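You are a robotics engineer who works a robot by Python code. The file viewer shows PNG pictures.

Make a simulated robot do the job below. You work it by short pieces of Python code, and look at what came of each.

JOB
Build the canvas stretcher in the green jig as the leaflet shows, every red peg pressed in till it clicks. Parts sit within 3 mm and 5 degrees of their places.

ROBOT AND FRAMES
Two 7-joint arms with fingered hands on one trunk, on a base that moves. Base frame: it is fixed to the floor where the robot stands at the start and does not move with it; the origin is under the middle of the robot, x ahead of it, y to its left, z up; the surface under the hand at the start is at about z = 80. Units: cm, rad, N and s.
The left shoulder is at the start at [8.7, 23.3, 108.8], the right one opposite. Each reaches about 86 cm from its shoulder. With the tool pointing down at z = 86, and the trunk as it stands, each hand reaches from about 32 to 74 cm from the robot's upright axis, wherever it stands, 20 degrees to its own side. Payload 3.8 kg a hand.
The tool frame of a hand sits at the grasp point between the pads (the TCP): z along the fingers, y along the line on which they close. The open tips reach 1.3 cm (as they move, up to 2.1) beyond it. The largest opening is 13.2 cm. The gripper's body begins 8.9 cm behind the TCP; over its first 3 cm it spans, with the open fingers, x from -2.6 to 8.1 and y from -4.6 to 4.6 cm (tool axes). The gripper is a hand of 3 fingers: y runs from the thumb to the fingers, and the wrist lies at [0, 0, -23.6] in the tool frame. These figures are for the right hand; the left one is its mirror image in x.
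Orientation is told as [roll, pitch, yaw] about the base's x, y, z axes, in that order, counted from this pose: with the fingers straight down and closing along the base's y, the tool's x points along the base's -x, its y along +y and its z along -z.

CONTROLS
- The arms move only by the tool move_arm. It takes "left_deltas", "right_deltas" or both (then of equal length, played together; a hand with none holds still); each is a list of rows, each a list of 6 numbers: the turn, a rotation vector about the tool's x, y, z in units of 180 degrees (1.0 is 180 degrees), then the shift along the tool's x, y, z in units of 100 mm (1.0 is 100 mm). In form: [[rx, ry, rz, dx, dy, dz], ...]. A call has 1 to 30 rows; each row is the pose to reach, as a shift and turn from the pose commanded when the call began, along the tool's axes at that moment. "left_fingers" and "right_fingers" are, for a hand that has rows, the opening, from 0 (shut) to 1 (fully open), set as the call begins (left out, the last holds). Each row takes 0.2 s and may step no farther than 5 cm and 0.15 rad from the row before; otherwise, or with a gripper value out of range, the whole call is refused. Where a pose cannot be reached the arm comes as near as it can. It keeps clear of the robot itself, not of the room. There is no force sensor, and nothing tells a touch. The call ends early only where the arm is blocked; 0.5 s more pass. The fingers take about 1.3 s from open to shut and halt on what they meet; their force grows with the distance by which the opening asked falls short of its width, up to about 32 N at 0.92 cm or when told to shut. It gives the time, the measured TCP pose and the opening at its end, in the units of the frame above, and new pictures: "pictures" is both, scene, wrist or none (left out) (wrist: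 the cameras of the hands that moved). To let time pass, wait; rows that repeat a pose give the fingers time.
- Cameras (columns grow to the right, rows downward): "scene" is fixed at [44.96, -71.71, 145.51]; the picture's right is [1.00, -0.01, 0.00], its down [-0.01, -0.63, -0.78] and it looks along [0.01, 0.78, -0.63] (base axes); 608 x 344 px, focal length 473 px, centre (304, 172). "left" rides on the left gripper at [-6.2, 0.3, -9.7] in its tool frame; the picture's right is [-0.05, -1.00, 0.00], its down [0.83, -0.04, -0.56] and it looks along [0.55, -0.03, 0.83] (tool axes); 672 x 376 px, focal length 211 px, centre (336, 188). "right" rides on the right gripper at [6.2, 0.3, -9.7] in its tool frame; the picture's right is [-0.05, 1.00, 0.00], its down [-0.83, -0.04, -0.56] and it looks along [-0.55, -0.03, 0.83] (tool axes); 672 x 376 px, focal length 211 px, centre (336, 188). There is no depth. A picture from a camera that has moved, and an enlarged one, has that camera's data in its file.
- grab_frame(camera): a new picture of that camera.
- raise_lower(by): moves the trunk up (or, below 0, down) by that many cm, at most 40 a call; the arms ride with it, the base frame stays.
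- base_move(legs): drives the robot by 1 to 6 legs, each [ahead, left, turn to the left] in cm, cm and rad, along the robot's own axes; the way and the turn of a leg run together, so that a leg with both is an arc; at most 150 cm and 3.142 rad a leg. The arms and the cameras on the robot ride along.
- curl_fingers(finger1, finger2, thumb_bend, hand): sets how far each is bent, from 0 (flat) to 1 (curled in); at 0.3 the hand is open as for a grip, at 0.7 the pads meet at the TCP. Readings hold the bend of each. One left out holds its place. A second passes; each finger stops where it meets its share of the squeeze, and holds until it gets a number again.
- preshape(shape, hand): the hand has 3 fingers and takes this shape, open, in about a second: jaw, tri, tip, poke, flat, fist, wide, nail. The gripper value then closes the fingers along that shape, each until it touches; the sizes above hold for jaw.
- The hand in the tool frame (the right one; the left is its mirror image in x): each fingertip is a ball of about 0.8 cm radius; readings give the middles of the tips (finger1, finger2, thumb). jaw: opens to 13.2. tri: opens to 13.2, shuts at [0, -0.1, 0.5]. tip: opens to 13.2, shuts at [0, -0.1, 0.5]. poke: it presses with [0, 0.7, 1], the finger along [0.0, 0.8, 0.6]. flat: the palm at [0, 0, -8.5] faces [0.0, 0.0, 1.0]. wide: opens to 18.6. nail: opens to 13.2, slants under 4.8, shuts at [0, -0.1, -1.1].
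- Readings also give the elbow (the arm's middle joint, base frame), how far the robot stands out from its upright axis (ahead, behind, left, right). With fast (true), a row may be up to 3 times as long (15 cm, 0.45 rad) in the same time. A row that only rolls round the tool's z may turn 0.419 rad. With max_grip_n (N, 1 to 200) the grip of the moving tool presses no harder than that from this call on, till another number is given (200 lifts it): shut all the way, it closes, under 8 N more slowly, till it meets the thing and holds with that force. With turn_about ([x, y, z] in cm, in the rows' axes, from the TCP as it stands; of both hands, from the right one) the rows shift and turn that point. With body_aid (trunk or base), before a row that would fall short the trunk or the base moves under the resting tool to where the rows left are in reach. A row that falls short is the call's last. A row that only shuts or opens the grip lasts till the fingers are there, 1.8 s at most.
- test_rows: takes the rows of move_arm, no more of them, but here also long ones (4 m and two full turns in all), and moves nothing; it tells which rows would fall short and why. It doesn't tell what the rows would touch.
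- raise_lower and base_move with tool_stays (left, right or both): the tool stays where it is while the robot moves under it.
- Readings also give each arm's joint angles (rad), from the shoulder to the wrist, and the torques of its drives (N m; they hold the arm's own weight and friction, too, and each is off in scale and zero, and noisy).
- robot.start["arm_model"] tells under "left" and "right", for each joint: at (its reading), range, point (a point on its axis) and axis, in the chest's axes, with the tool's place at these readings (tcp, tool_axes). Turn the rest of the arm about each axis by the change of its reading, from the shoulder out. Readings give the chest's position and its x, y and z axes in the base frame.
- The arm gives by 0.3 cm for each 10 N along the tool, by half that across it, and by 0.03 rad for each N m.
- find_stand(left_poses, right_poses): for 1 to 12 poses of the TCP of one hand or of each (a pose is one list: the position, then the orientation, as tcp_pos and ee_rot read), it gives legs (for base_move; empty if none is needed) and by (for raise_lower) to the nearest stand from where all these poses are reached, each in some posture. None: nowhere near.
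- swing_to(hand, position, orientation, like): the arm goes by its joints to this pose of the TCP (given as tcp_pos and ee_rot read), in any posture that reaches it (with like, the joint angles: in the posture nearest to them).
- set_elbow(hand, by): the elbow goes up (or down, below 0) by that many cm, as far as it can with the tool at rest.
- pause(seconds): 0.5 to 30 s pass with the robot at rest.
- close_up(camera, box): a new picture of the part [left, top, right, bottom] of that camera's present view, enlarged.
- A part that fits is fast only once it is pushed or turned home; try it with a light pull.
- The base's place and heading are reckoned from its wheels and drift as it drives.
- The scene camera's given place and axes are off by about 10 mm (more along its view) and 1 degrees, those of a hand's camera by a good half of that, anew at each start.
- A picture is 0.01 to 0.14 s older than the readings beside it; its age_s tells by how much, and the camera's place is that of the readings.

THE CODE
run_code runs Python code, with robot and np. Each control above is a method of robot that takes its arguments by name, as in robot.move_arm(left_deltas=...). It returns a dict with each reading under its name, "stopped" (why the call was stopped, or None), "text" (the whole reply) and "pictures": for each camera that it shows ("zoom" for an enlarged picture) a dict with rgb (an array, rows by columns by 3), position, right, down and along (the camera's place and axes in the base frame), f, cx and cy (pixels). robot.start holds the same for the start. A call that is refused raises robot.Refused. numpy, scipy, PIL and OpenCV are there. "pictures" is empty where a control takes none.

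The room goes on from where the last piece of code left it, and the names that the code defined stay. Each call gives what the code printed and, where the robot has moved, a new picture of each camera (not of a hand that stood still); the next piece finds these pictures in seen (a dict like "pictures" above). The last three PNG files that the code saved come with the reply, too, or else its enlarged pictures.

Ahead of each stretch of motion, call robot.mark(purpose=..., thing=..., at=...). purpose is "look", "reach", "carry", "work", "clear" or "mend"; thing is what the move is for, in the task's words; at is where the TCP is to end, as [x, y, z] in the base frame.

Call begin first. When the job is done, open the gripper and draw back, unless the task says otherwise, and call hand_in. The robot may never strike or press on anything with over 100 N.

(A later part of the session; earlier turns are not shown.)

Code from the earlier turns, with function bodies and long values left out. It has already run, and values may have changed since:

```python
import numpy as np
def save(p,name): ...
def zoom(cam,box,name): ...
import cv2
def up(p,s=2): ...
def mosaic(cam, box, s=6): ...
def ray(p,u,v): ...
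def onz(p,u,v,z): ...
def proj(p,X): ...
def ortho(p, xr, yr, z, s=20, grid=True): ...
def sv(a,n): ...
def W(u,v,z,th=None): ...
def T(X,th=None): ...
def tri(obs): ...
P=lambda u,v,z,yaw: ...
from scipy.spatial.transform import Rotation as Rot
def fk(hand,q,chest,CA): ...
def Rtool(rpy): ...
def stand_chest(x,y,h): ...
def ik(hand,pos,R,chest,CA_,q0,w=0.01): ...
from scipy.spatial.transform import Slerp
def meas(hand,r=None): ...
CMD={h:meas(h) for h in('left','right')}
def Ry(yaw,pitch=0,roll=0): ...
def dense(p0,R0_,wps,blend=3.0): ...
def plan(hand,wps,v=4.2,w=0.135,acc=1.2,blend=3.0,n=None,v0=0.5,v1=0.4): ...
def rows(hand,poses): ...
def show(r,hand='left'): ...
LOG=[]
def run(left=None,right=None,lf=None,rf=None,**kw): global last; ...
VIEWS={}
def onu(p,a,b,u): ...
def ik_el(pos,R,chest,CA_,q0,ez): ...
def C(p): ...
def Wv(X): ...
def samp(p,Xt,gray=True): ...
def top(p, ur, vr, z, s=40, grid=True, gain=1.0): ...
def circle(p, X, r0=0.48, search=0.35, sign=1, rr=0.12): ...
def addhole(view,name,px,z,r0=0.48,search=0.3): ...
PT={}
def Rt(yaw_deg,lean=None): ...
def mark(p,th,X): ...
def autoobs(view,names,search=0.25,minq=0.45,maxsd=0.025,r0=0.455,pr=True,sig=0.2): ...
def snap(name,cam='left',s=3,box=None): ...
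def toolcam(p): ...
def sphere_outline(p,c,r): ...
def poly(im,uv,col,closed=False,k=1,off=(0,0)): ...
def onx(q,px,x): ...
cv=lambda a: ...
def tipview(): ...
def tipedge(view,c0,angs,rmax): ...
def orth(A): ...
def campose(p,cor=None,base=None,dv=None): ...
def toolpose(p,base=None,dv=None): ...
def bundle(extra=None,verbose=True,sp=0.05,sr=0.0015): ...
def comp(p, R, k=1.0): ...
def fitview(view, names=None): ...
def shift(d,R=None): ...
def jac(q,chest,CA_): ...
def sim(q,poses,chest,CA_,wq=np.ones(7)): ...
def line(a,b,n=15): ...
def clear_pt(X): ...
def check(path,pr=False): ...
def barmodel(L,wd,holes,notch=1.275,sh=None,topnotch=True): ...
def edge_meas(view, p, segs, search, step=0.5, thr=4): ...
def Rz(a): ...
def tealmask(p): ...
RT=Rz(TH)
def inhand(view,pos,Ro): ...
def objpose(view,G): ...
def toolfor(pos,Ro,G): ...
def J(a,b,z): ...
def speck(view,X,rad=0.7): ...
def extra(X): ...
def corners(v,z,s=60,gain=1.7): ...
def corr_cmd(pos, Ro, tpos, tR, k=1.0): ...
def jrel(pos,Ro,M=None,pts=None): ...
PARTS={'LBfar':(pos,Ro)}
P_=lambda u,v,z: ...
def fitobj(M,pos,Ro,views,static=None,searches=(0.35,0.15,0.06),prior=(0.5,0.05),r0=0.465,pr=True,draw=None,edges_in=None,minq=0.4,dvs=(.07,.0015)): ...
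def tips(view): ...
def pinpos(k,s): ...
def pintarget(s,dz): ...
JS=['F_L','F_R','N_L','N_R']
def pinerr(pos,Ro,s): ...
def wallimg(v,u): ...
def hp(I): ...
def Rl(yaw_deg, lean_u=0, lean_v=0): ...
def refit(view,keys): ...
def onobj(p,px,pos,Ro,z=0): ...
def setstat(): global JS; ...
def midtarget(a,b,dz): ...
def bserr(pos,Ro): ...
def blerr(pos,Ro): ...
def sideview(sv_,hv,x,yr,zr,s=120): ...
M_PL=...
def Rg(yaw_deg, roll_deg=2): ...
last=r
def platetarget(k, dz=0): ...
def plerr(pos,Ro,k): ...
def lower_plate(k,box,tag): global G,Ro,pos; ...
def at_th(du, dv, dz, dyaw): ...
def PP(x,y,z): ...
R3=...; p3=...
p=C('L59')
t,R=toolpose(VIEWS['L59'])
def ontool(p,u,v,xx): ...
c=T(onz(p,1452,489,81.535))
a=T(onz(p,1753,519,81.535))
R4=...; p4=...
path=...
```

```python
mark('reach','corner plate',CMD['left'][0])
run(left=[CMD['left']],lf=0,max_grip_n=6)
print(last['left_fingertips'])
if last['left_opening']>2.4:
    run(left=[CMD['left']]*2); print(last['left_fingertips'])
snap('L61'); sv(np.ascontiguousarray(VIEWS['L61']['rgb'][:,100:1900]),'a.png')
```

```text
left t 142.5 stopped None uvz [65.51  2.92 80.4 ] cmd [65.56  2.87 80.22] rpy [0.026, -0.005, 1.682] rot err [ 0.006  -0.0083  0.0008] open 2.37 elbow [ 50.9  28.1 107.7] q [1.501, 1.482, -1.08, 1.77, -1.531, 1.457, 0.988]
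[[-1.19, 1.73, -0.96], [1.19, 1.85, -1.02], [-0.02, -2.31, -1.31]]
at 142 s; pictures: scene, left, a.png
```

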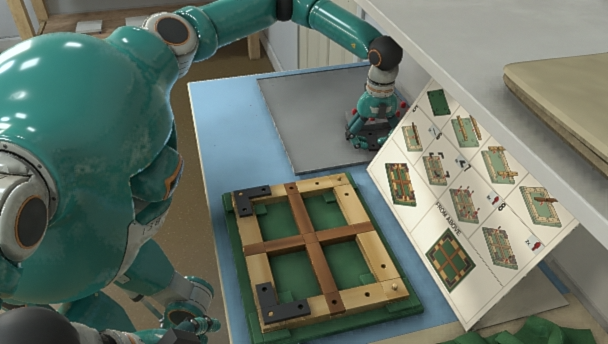

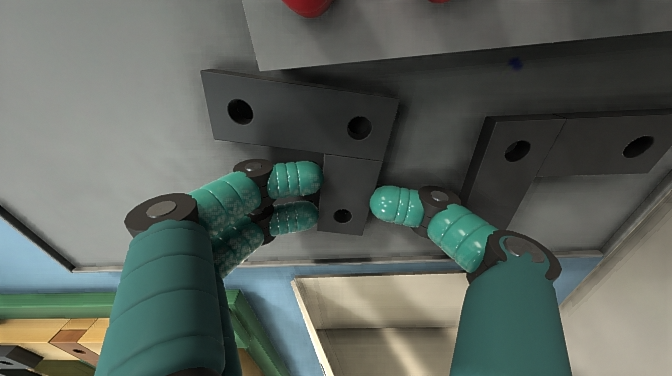

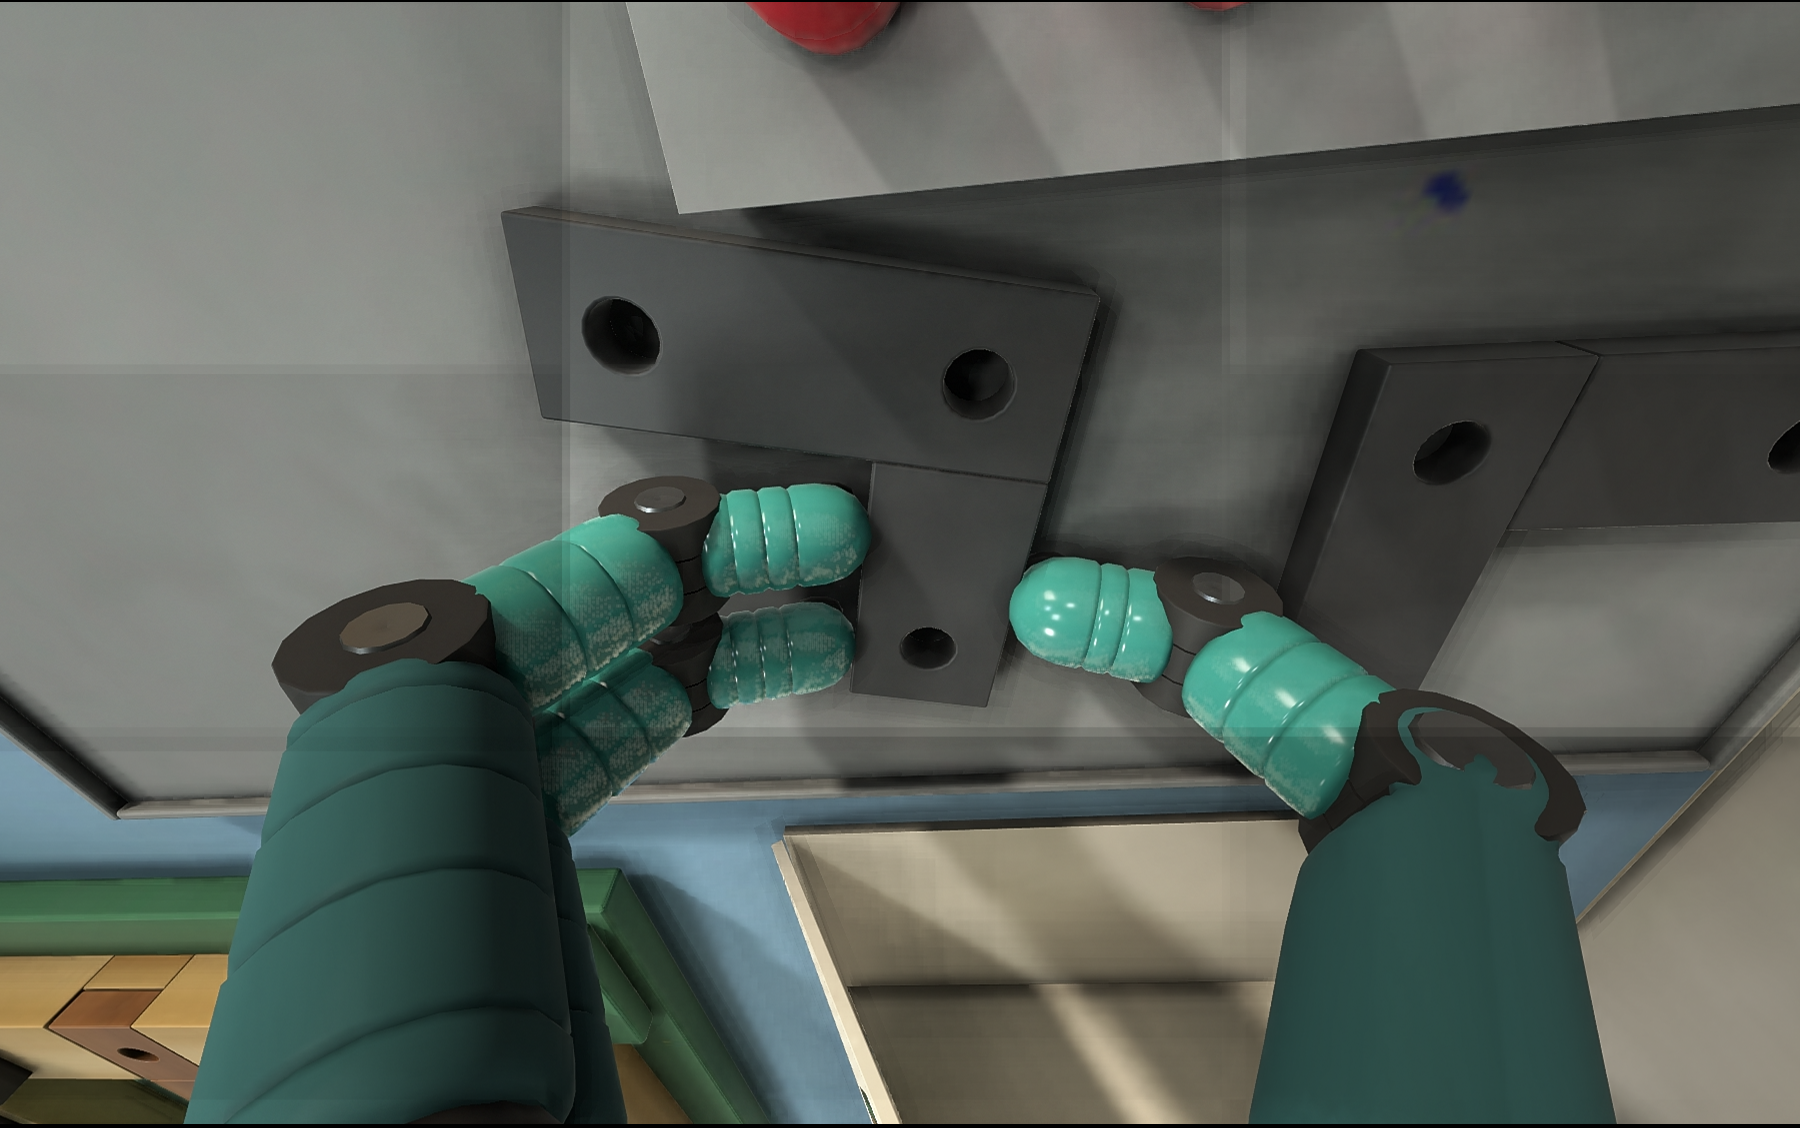

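```python
path=[shift((0,0,0.15)),shift((0,-0.05,0.6)),shift((0,-0.2,1.2))]
mark('carry','corner plate',path[-1][0])
run(left=path)
snap('L62'); snap('S62','scene',6,[300,110,400,185])
p=C('L62'); c=T(onz(p,1079,384,82.4)); a=T(onz(p,1029,648,82.4))
sv(np.ascontiguousarray(VIEWS['L62']['rgb'][:,100:1900]),'c.png')
pos,Ro=fitobj(M_PL,c,Rz(np.arctan2(*(a-c)[[1,0]])),['L62','S62'],searches=(0.45,0.3,0.15,0.06),draw=['a.png','b.png'],r0=0.47,prior=(0.5,0.1))
print(last['left_fingertips'])
```

```text
left t 143.5 stopped None uvz [65.59  2.6  81.25] cmd [65.56  2.67 81.42] rpy [0.032, -0.003, 1.683] rot err [ 0.0033 -0.0026  0.0018] open 2.13 elbow [ 51.   27.8 107.9] q [1.52, 1.478, -1.072, 1.765, -1.517, 1.484, 0.988]
fit pos [66.652  6.114 82.415] rpy [-0.02   -0.0177 -1.7739] sd [0.026 0.052 0.04  0.003 0.006 0.002]
  holes [('L62', 0.0, 0.0, 1.0), ('L62', 4.7, 0.0, 0.9), ('L62', 0.0, -4.7, 0.3), ('S62', 0.0, 0.0, 0.2), ('S62', 4.7, 0.0, 0.2)] edges [('L62', 41, 0.45), ('S62', 17, 0.18)] static 0 [] dv [ 0.028  0.029  0.042 -0.     0.    -0.   ]
[[-1.19, 1.73, -0.96], [1.21, 1.74, -1.13], [0.01, -2.16, -1.16]]
at 143 s; pictures: scene, left, c.png, a.png, b.png
```

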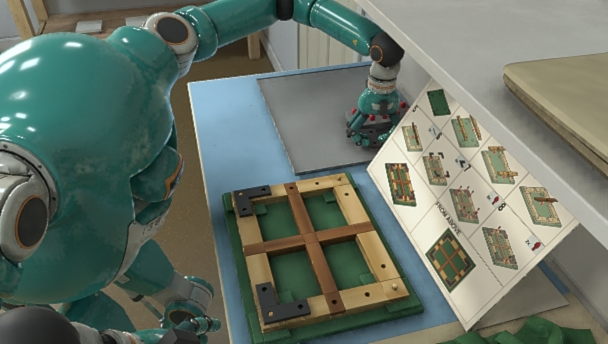

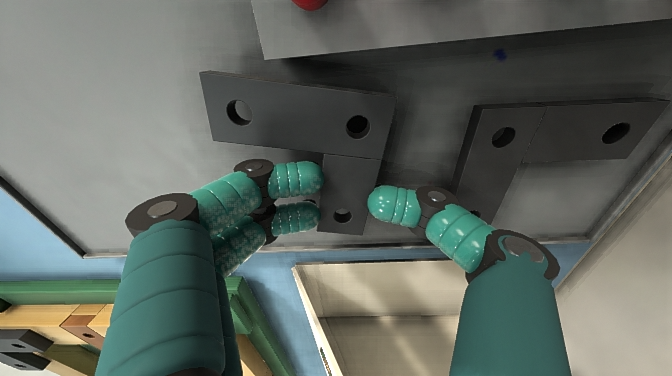

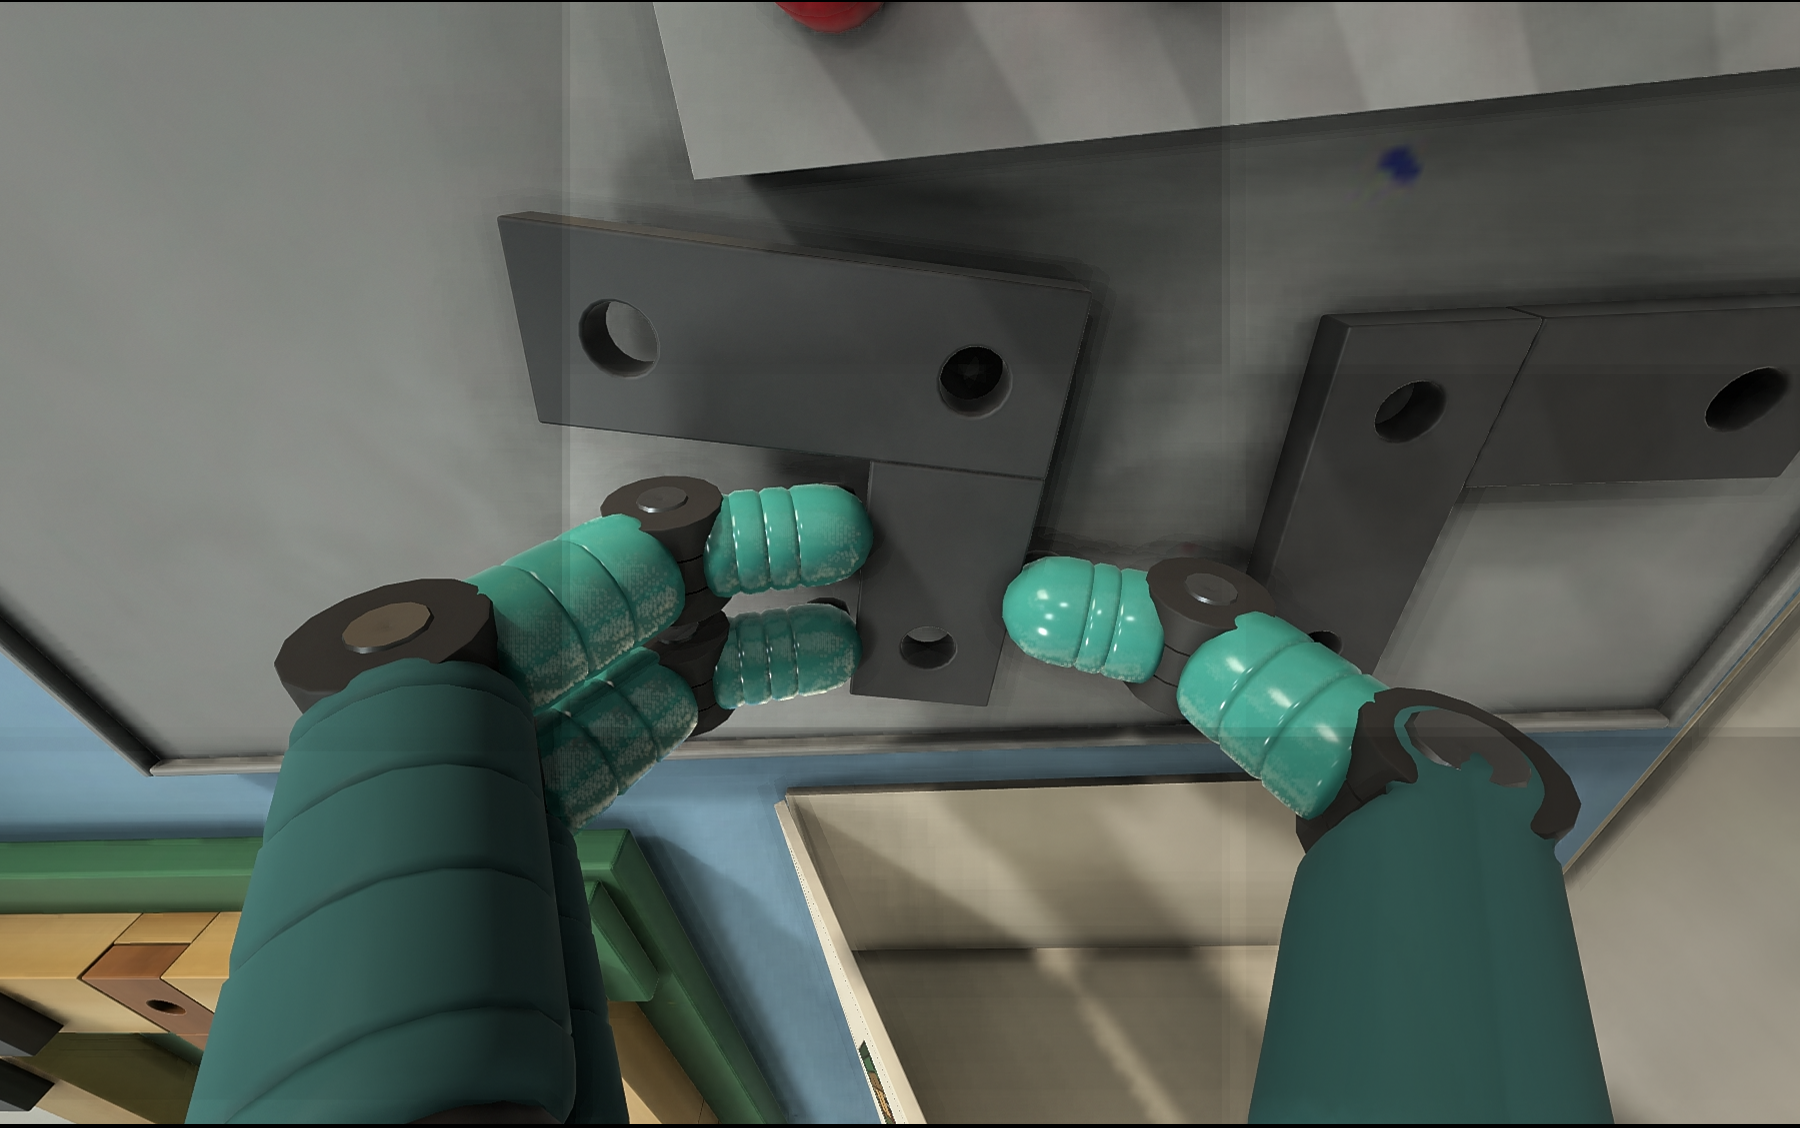

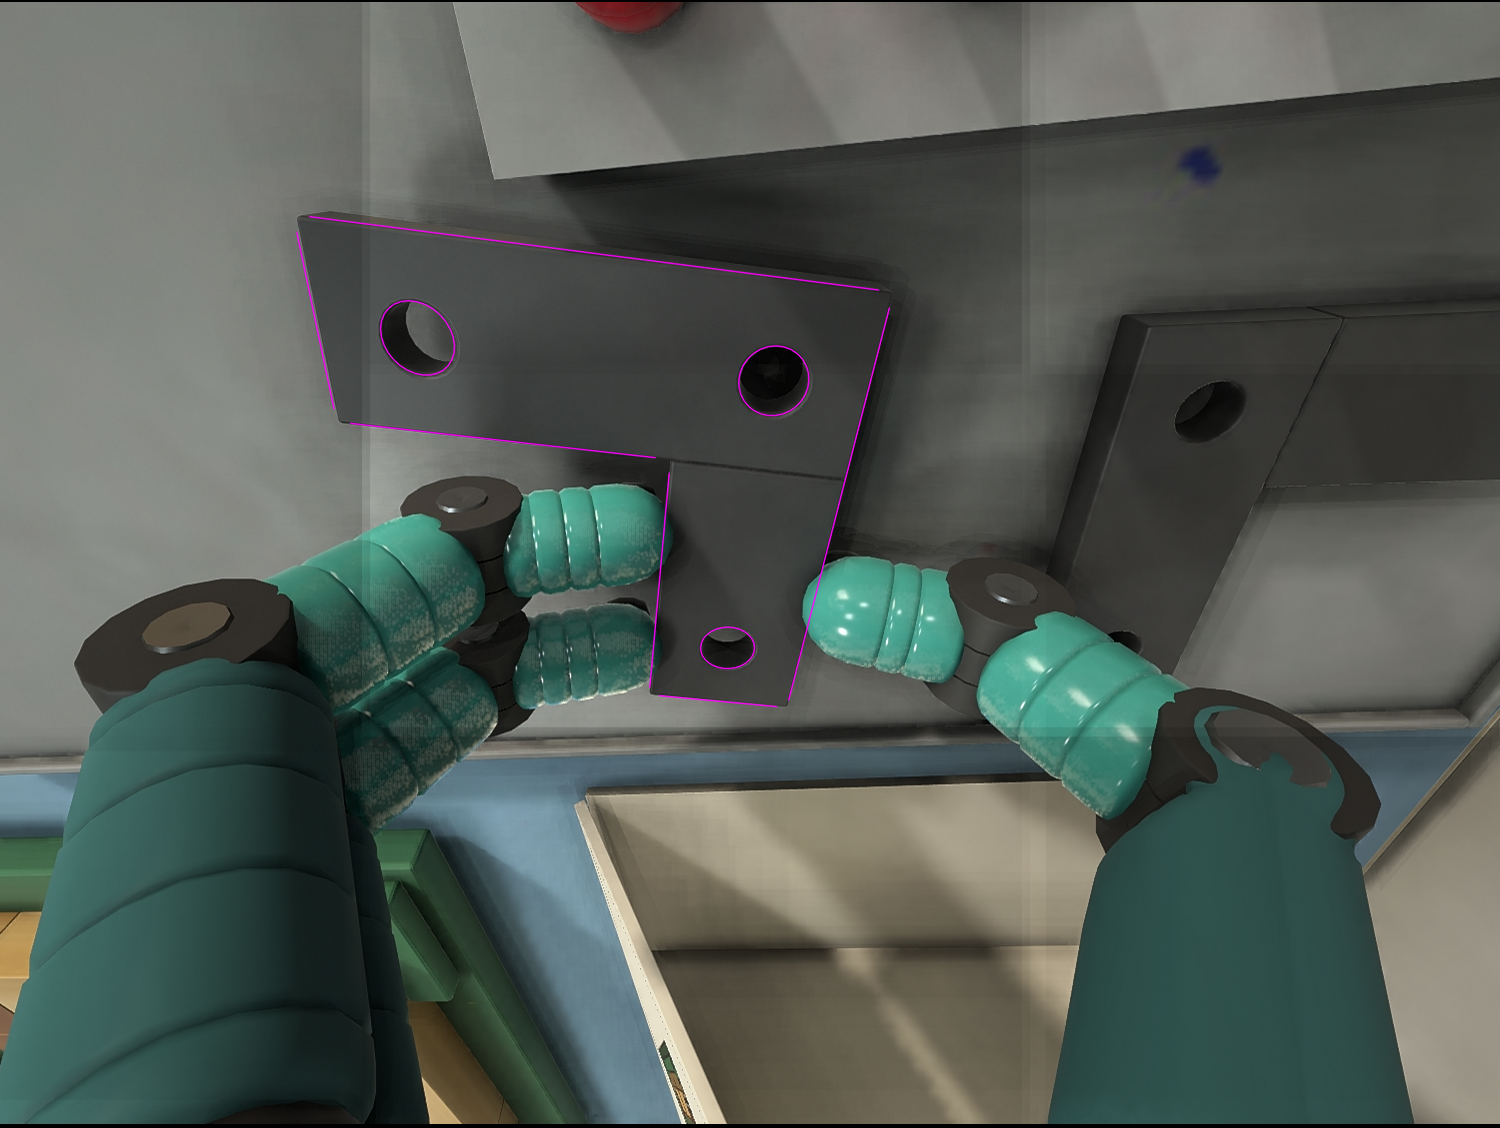

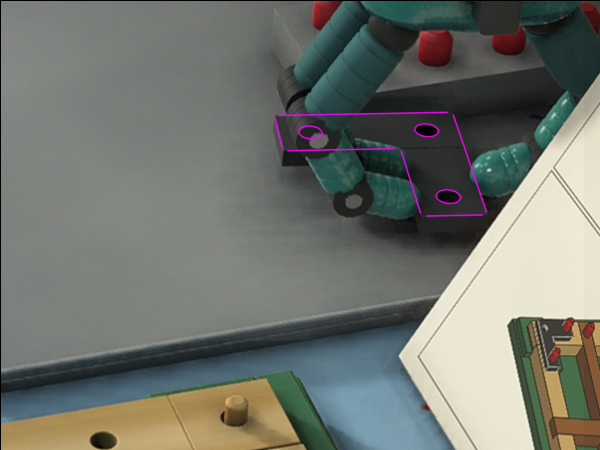

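```python
G=inhand('L62',pos,Ro)
p4,R4=fitobj(M_PL,p4,R4,['L60','L62'],searches=(0.4,0.15,0.06),r0=0.47,prior=((0.5,0.5,0.02),(0.003,0.003,0.1)))
tp,tR2=platetarget('FR',1.6); pe,Re=toolfor(tp,tR2,G); print(tp,T(pe),Rot.from_matrix(RT.T@Re@Rt(0).T@RT).as_euler('xyz',degrees=True))
p0,R0=CMD['left']; sl=Slerp([0,1],Rot.from_matrix([R0,Re])); Ri=lambda s:sl(s).as_matrix()
e=T(pe)
wps=[(W(64.8,2.0,84.0),Ri(0.0)),(W(53,-2.5,87.5),Ri(0.2)),(W(e[0]+0.5,-20,87.5),Ri(0.68)),(pe+W(0,1.0,2.0),Ri(1)),(pe,Re)]
path=plan('left',wps,v=3.2,acc=0.6,blend=3.0); check(path); print(len(path))
```

```text
fit pos [73.181  4.89  81.535] rpy [-0.0001  0.0008 -0.0369] sd [0.053 0.051 0.019 0.002 0.002 0.002]
  holes [('L60', 0.0, 0.0, 0.5), ('L60', 4.7, 0.0, 0.7), ('L62', 0.0, 0.0, 0.5), ('L62', 4.7, 0.0, 0.8)] edges [('L60', 31, 0.42), ('L62', 40, 0.27)] static 0 [] dv [-0.045 -0.068  0.043  0.    -0.     0.     0.046  0.07   0.081  0.001 -0.001 -0.   ]
[ 52.82646228 -38.45854819  85.84      ] [ 49.22336374 -38.16194683  84.64711102] [ 0.63213246 -1.10797688  3.42888672]
check 21 {'shelf': 6.6, 'bracket': 10.7, 'leaflet': 2.1, 'wall': 13.4, 'joint': 0.29, 'err': 0} end elbow [ 49.3  -8.6 106.8] [ 2.    0.34 -1.22  1.14 -1.66  1.64  0.17]
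21
at 143 s; pictures: none, as the robot has not moved
```

```python
mark('carry','corner plate',pe)
run(left=path)
BFR=[300,230,435,344]
snap('L63'); snap('S63','scene',6,BFR)
pos,Ro=fitobj(M_PL,*objpose('L63',G),['L63','S63'],static=JS,searches=(0.4,0.15,0.06),draw=['a.png','b.png'],r0=0.47,prior=(0.5,0.1)); plerr(pos,Ro,'FR')
G=inhand('L63',pos,Ro)
```

```text
left t 148.1 stopped None uvz [ 49.26 -38.17  84.31] cmd [ 49.22 -38.16  84.65] rpy [0.014, -0.018, 0.307] rot err [ 0.0024  0.0022 -0.0028] open 2.1 elbow [ 49.   -8.6 106.5] q [2.005, 0.337, -1.218, 1.131, -1.665, 1.644, 0.168]
fit pos [ 52.884 -38.393  85.518] rpy [-0.0023 -0.0164  3.1379] sd [0.022 0.039 0.059 0.009 0.006 0.003]
  holes [('L63', 4.7, 0.0, 0.5), ('S63', 4.7, 0.0, 0.4)] edges [('L63', 42, 0.27), ('S63', 10, 0.38)] static 0 [] dv [ 0.004  0.086  0.084  0.    -0.    -0.   ]
hole bottom - pin top [0.044 0.068 0.478] rot err [0.0023 0.0164 0.0021] top above seat 1.278
at 148 s; pictures: scene, left, a.png, b.png
```

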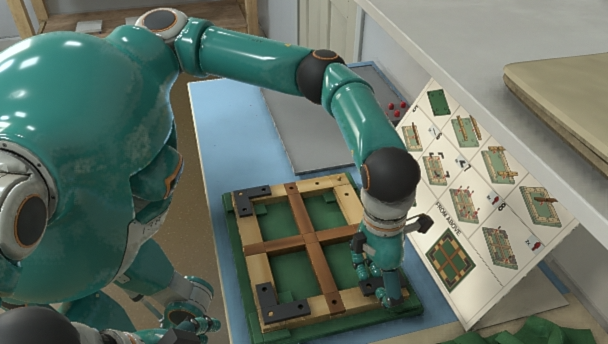

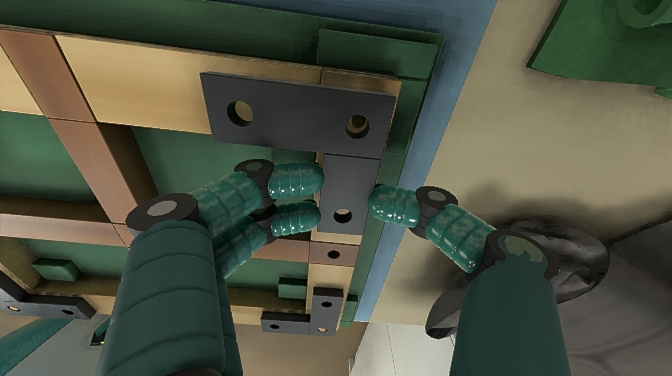

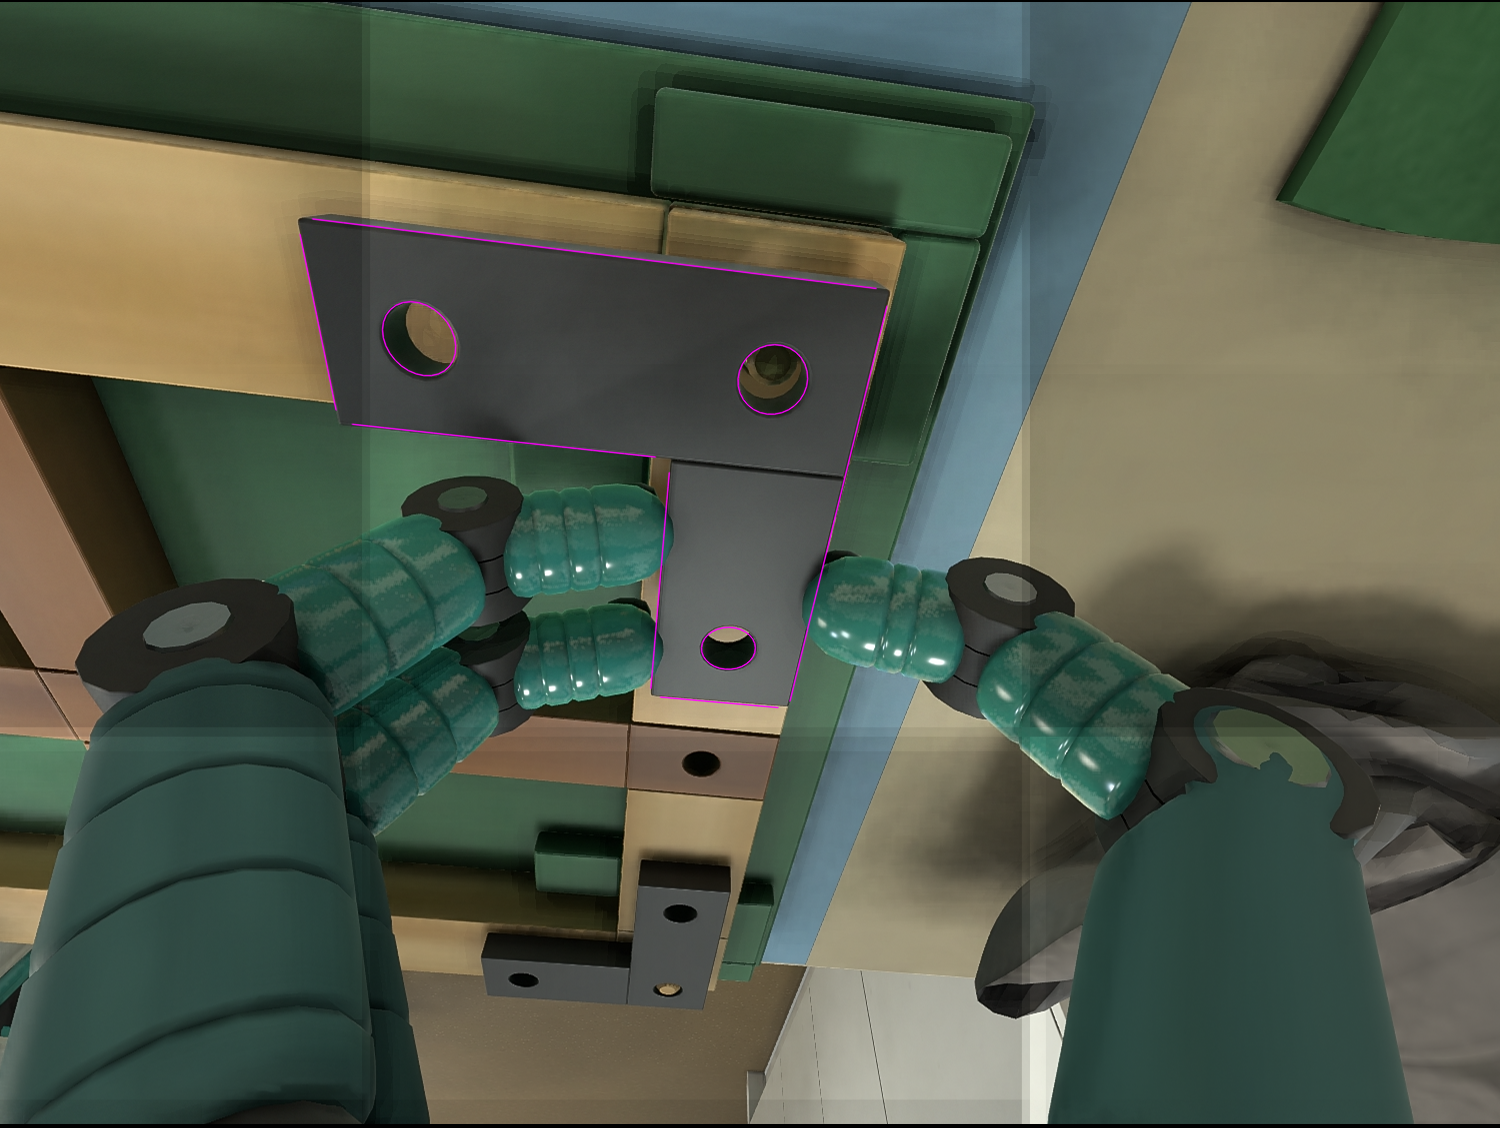

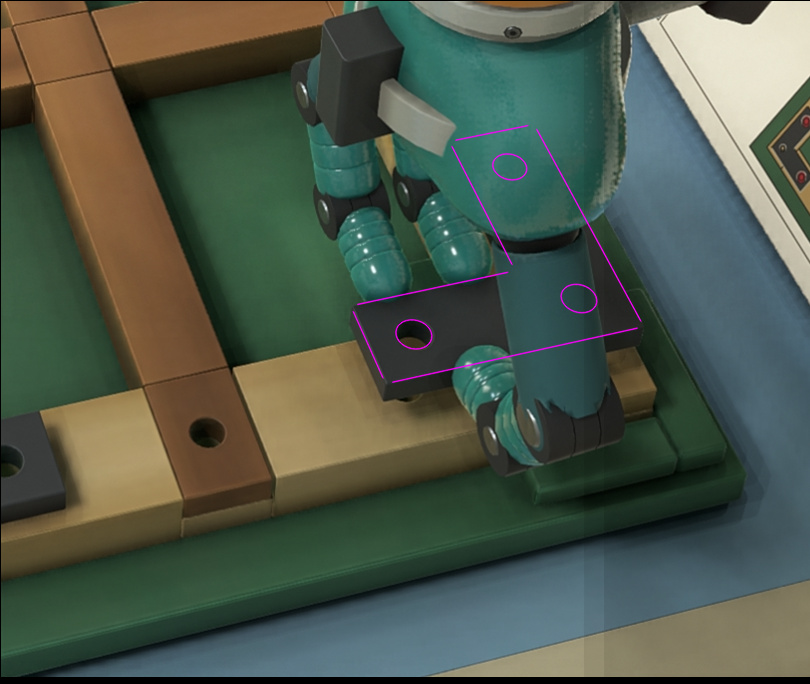

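```python
p62,R62=np.array([66.652,6.114,82.415]),Rot.from_euler('xyz',[-0.02,-0.0177,-1.7739]).as_matrix()
VIEWS['L62']['dv']=np.array([0.028,0.029,0.042,0,0,0]); G=inhand('L62',p62,R62)
pos,Ro=objpose('L63',G); plerr(pos,Ro,'FR')
p=C('L63'); im=p['rgb'].copy(); tp,_=platetarget('FR'); t=np.linspace(0,2*np.pi,40); cir=np.stack([np.cos(t),np.sin(t),0*t],1)
x0,y0=990,300; k=6
big=np.ascontiguousarray(cv2.resize(np.clip(im[y0:y0+150,x0:x0+160].astype(float)*2.2,0,255).astype(np.uint8),None,fx=k,fy=k,interpolation=cv2.INTER_CUBIC)); raw=big.copy()
def dr(X,col): poly(big,(proj(p,Wv(X))-[x0,y0]+0.5)*k-0.5,col)
dr(tp+0.3*cir,(255,0,0)); dr(tp+[0,0,-0.1]+0.4*cir,(255,128,0)); dr(pos+(0.47*cir)@Ro.T,(255,0,255)); dr(pos+([0,0,-0.8]+0.47*cir)@Ro.T,(0,255,255))
sv(np.hstack([raw,big]),'a.png')
```

```text
hole bottom - pin top [0.058 0.059 0.541] rot err [ 0.003   0.0015 -0.0031] top above seat 1.341
at 148 s; pictures: a.png
```

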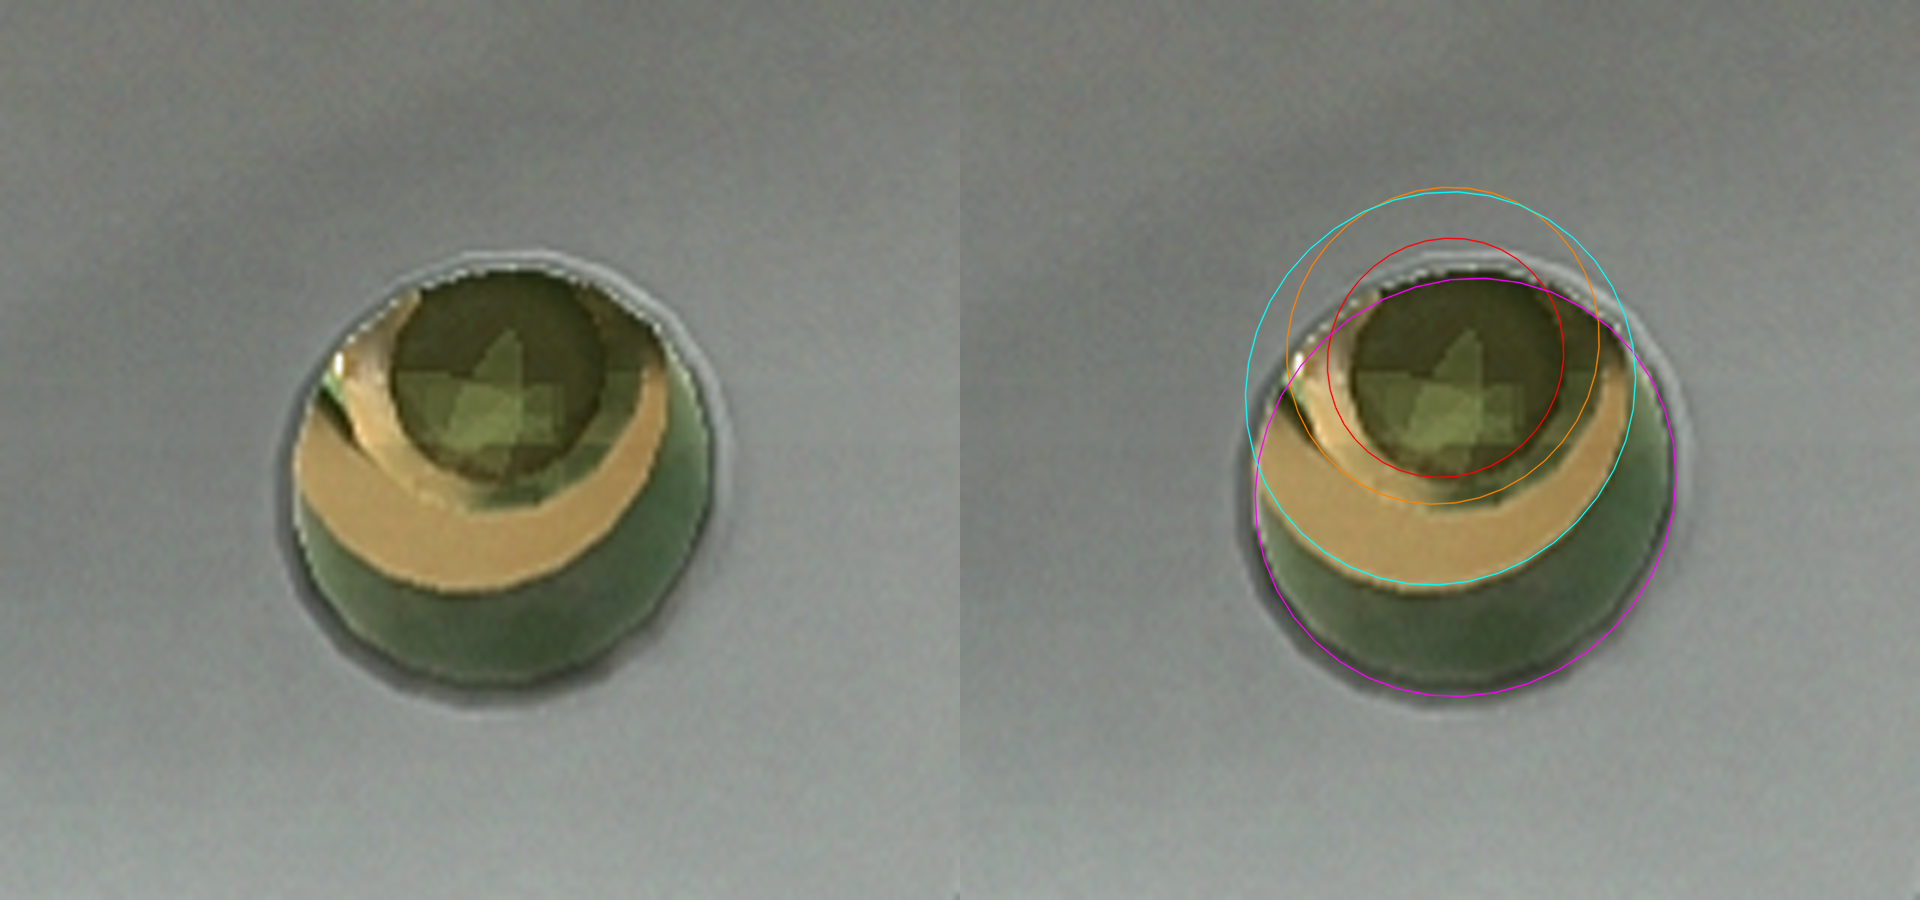

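```python
pos=pos+[0.02,0.02,0]
mark('carry','corner plate',CMD['left'][0]-[0,0,1.35])
ok=lower_plate('FR',BFR,'64'); print(ok)
sv(np.ascontiguousarray(VIEWS['L64b' if ok else 'L64']['rgb'][:,100:1900]),'a.png')
```

```text
left t 149.0 stopped None uvz [ 49.35 -38.26  83.35] cmd [ 49.14 -38.25  83.71] rpy [0.011, -0.017, 0.31] rot err [-0.0007  0.0022 -0.003 ] open 2.08 elbow [ 49.   -8.6 105.9] q [1.993, 0.328, -1.225, 1.122, -1.674, 1.628, 0.164]
fit pos [ 52.894 -38.468  84.547] rpy [-0.001  -0.007  -3.1403] sd [0.022 0.04  0.056 0.008 0.005 0.003]
  holes [('L64', 0.0, 0.0, 0.5), ('L64', 0.0, -4.7, 1.0), ('S64', 4.7, 0.0, 0.4)] edges [('L64', 42, 0.7), ('S64', 10, 0.29)] static 0 [] dv [-0.067  0.068  0.055  0.    -0.    -0.   ]
hole bottom - pin top [ 0.062 -0.008 -0.493] rot err [0.001 0.007 0.007] top above seat 0.307
left t 149.7 stopped None uvz [ 49.12 -38.2   83.32] cmd [ 49.1  -38.22  83.4 ] rpy [0.011, -0.017, 0.31] rot err [-0.0007  0.0022  0.0041] open 2.05 elbow [ 48.9  -8.8 105.7] q [1.99, 0.328, -1.229, 1.127, -1.676, 1.627, 0.169]
fit pos [ 52.729 -38.559  84.468] rpy [-0.0164  0.0043  3.1412] sd [0.021 0.039 0.063 0.008 0.006 0.003]
  holes [('L64b', 0.0, 0.0, 0.3), ('L64b', 4.7, 0.0, 0.7), ('L64b', 0.0, -4.7, 1.0), ('S64b', 4.7, 0.0, 0.3)] edges [('L64b', 31, 0.75), ('S64b', 13, 0.82)] static 0 [] dv [ 0.03  -0.044 -0.028  0.    -0.     0.   ]
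hole bottom - pin top [-0.094 -0.087 -0.572] rot err [ 0.0164 -0.0044  0.0054] top above seat 0.228
True
at 150 s; pictures: scene, left, b.png, a.png
```

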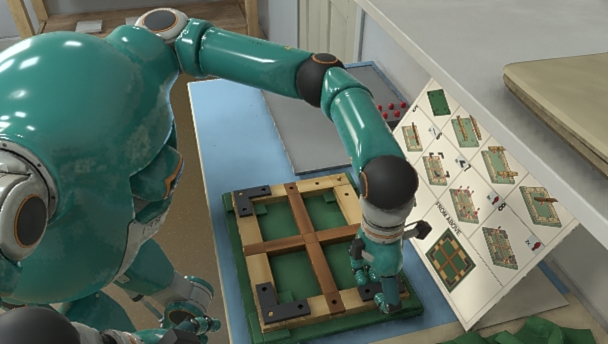

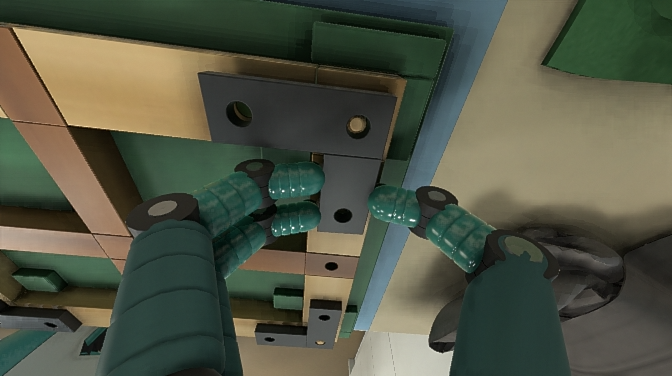

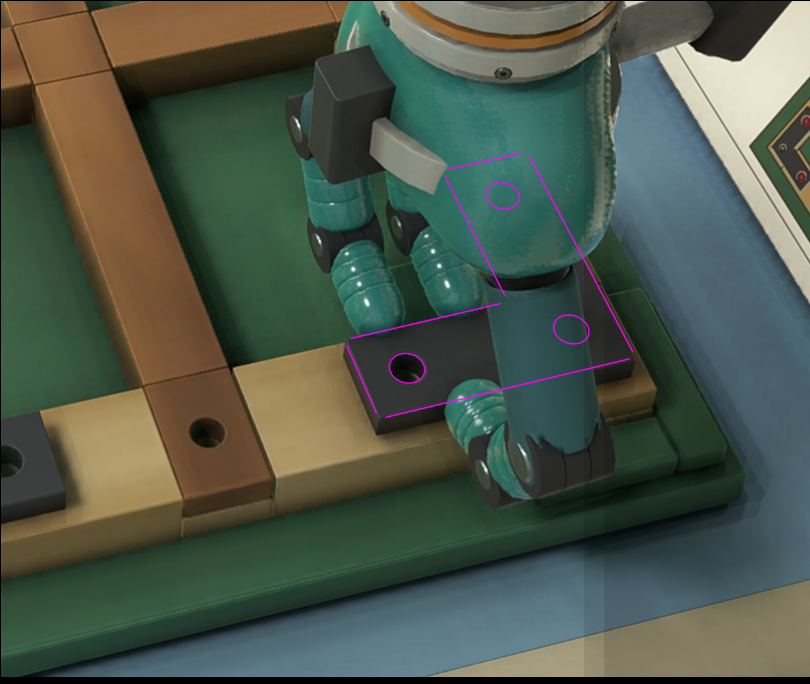

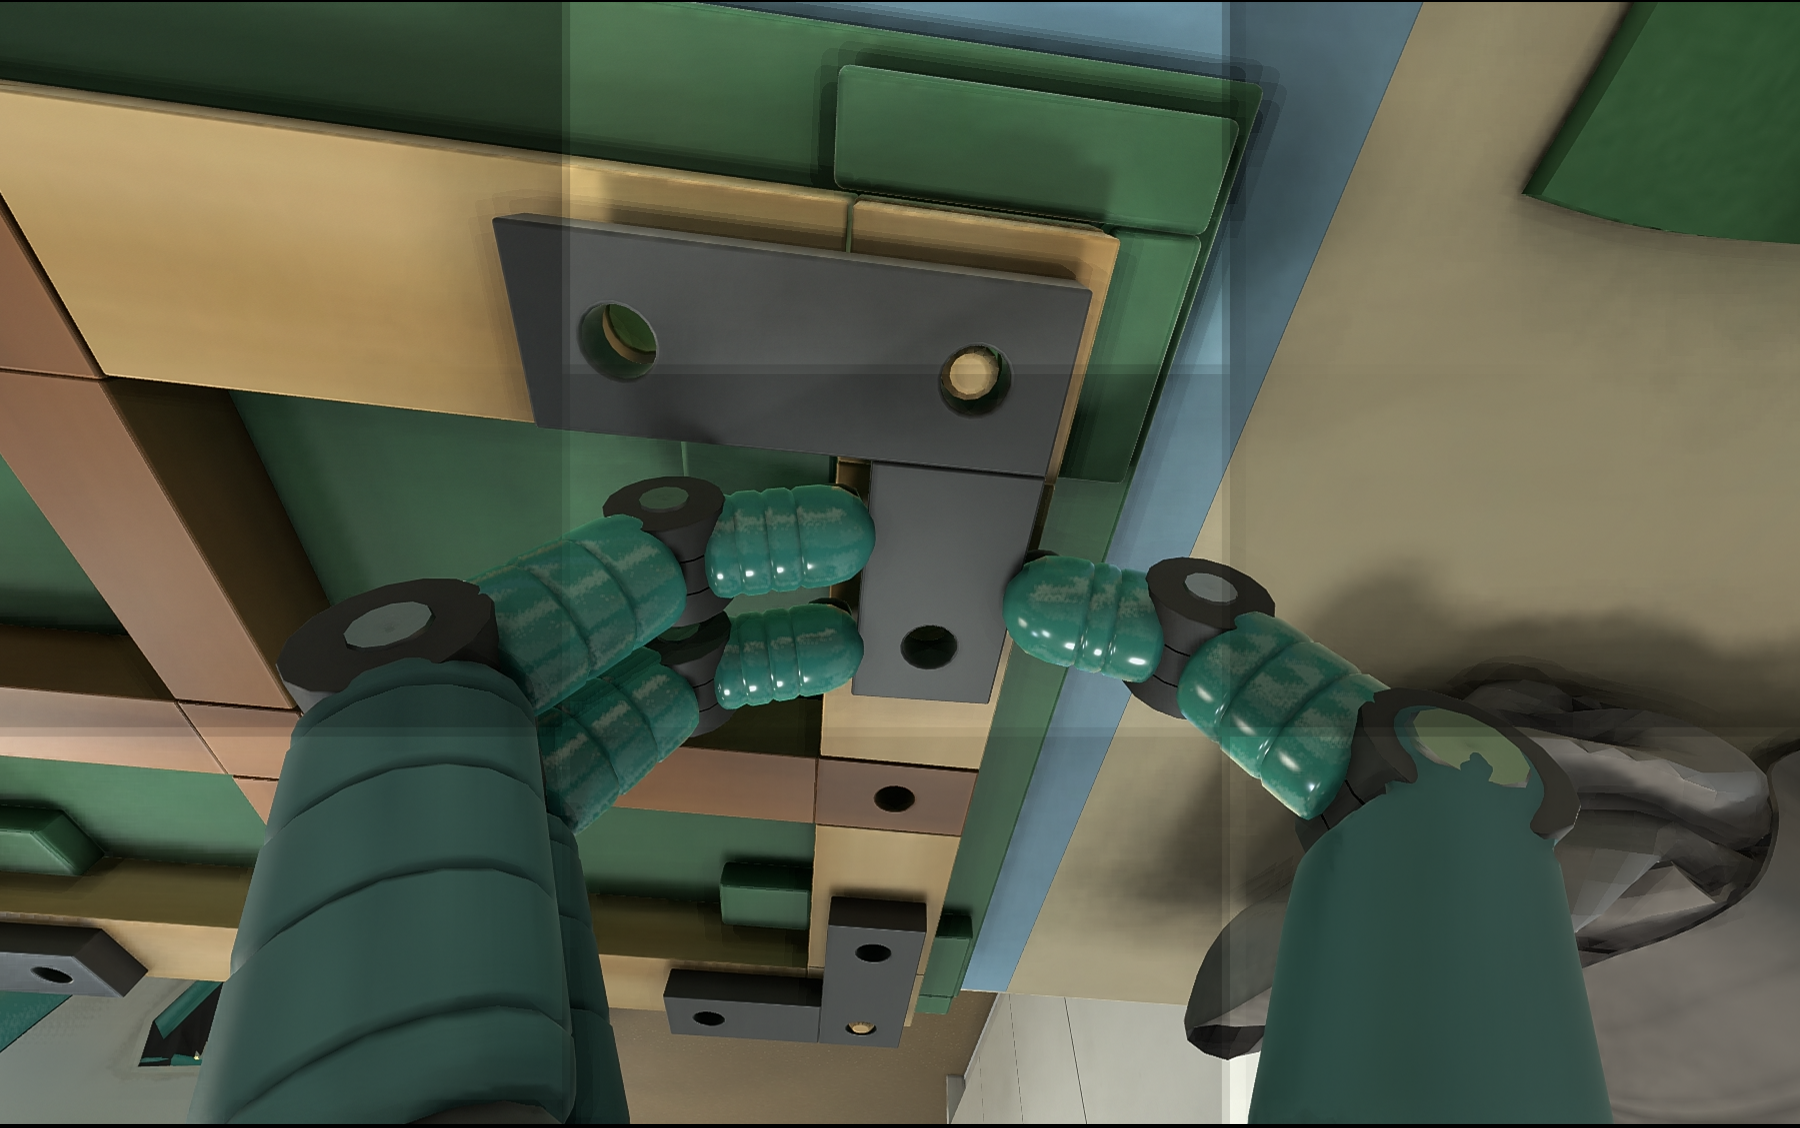

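```python
path=[shift((0.08,0.04,-0.12)),shift((0.08,0.04,-0.26))]
mark('carry','corner plate',path[-1][0])
run(left=path)
snap('L65'); snap('S65','scene',6,BFR); tp,tR2=platetarget('FR')
PT['BL_R']=PARTS['BL'][0]+PARTS['BL'][1]@[-14.2,0,0]; PT['BL_L']=PARTS['BL'][0]+PARTS['BL'][1]@[14.2,0,0]; print(PT['BL_R'],PT['BL_L'])
if PT['BL_R'][1]>PT['BL_L'][1]: PT['BL_R'],PT['BL_L']=PT['BL_L'],PT['BL_R']
pos,Ro=fitobj(M_PL,tp,tR2,['L65','S65'],static=['BL_R'],searches=(0.4,0.15,0.06),draw=['a.png','b.png'],r0=0.47,prior=(0.5,0.1)); plerr(pos,Ro,'FR')
```

```text
left t 150.6 stopped None uvz [ 49.17 -38.28  83.07] cmd [ 49.18 -38.18  83.14] rpy [0.011, -0.018, 0.309] rot err [-0.0004  0.0013  0.0031] open 2.08 elbow [ 49.1  -8.2 106. ] q [1.986, 0.33, -1.229, 1.127, -1.677, 1.623, 0.166]
[ 42.54821013 -38.401768    83.43943933] [ 42.79116233 -10.00281487  83.41856885]
fit pos [ 52.89  -38.431  84.308] rpy [0.0134 0.0112 3.1388] sd [0.009 0.017 0.028 0.008 0.005 0.003]
  holes [('L65', 0.0, 0.0, 0.9), ('L65', 4.7, 0.0, 0.6), ('L65', 0.0, -4.7, 1.3), ('S65', 4.7, 0.0, 0.0)] edges [('L65', 42, 0.69), ('S65', 8, 0.51)] static 1 [0.7] dv [ 0.086  0.187 -0.019  0.    -0.    -0.001]
hole bottom - pin top [ 0.073  0.017 -0.732] rot err [-0.0135 -0.0112  0.0029] top above seat 0.068
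at 151 s; pictures: scene, a.png, b.png
```

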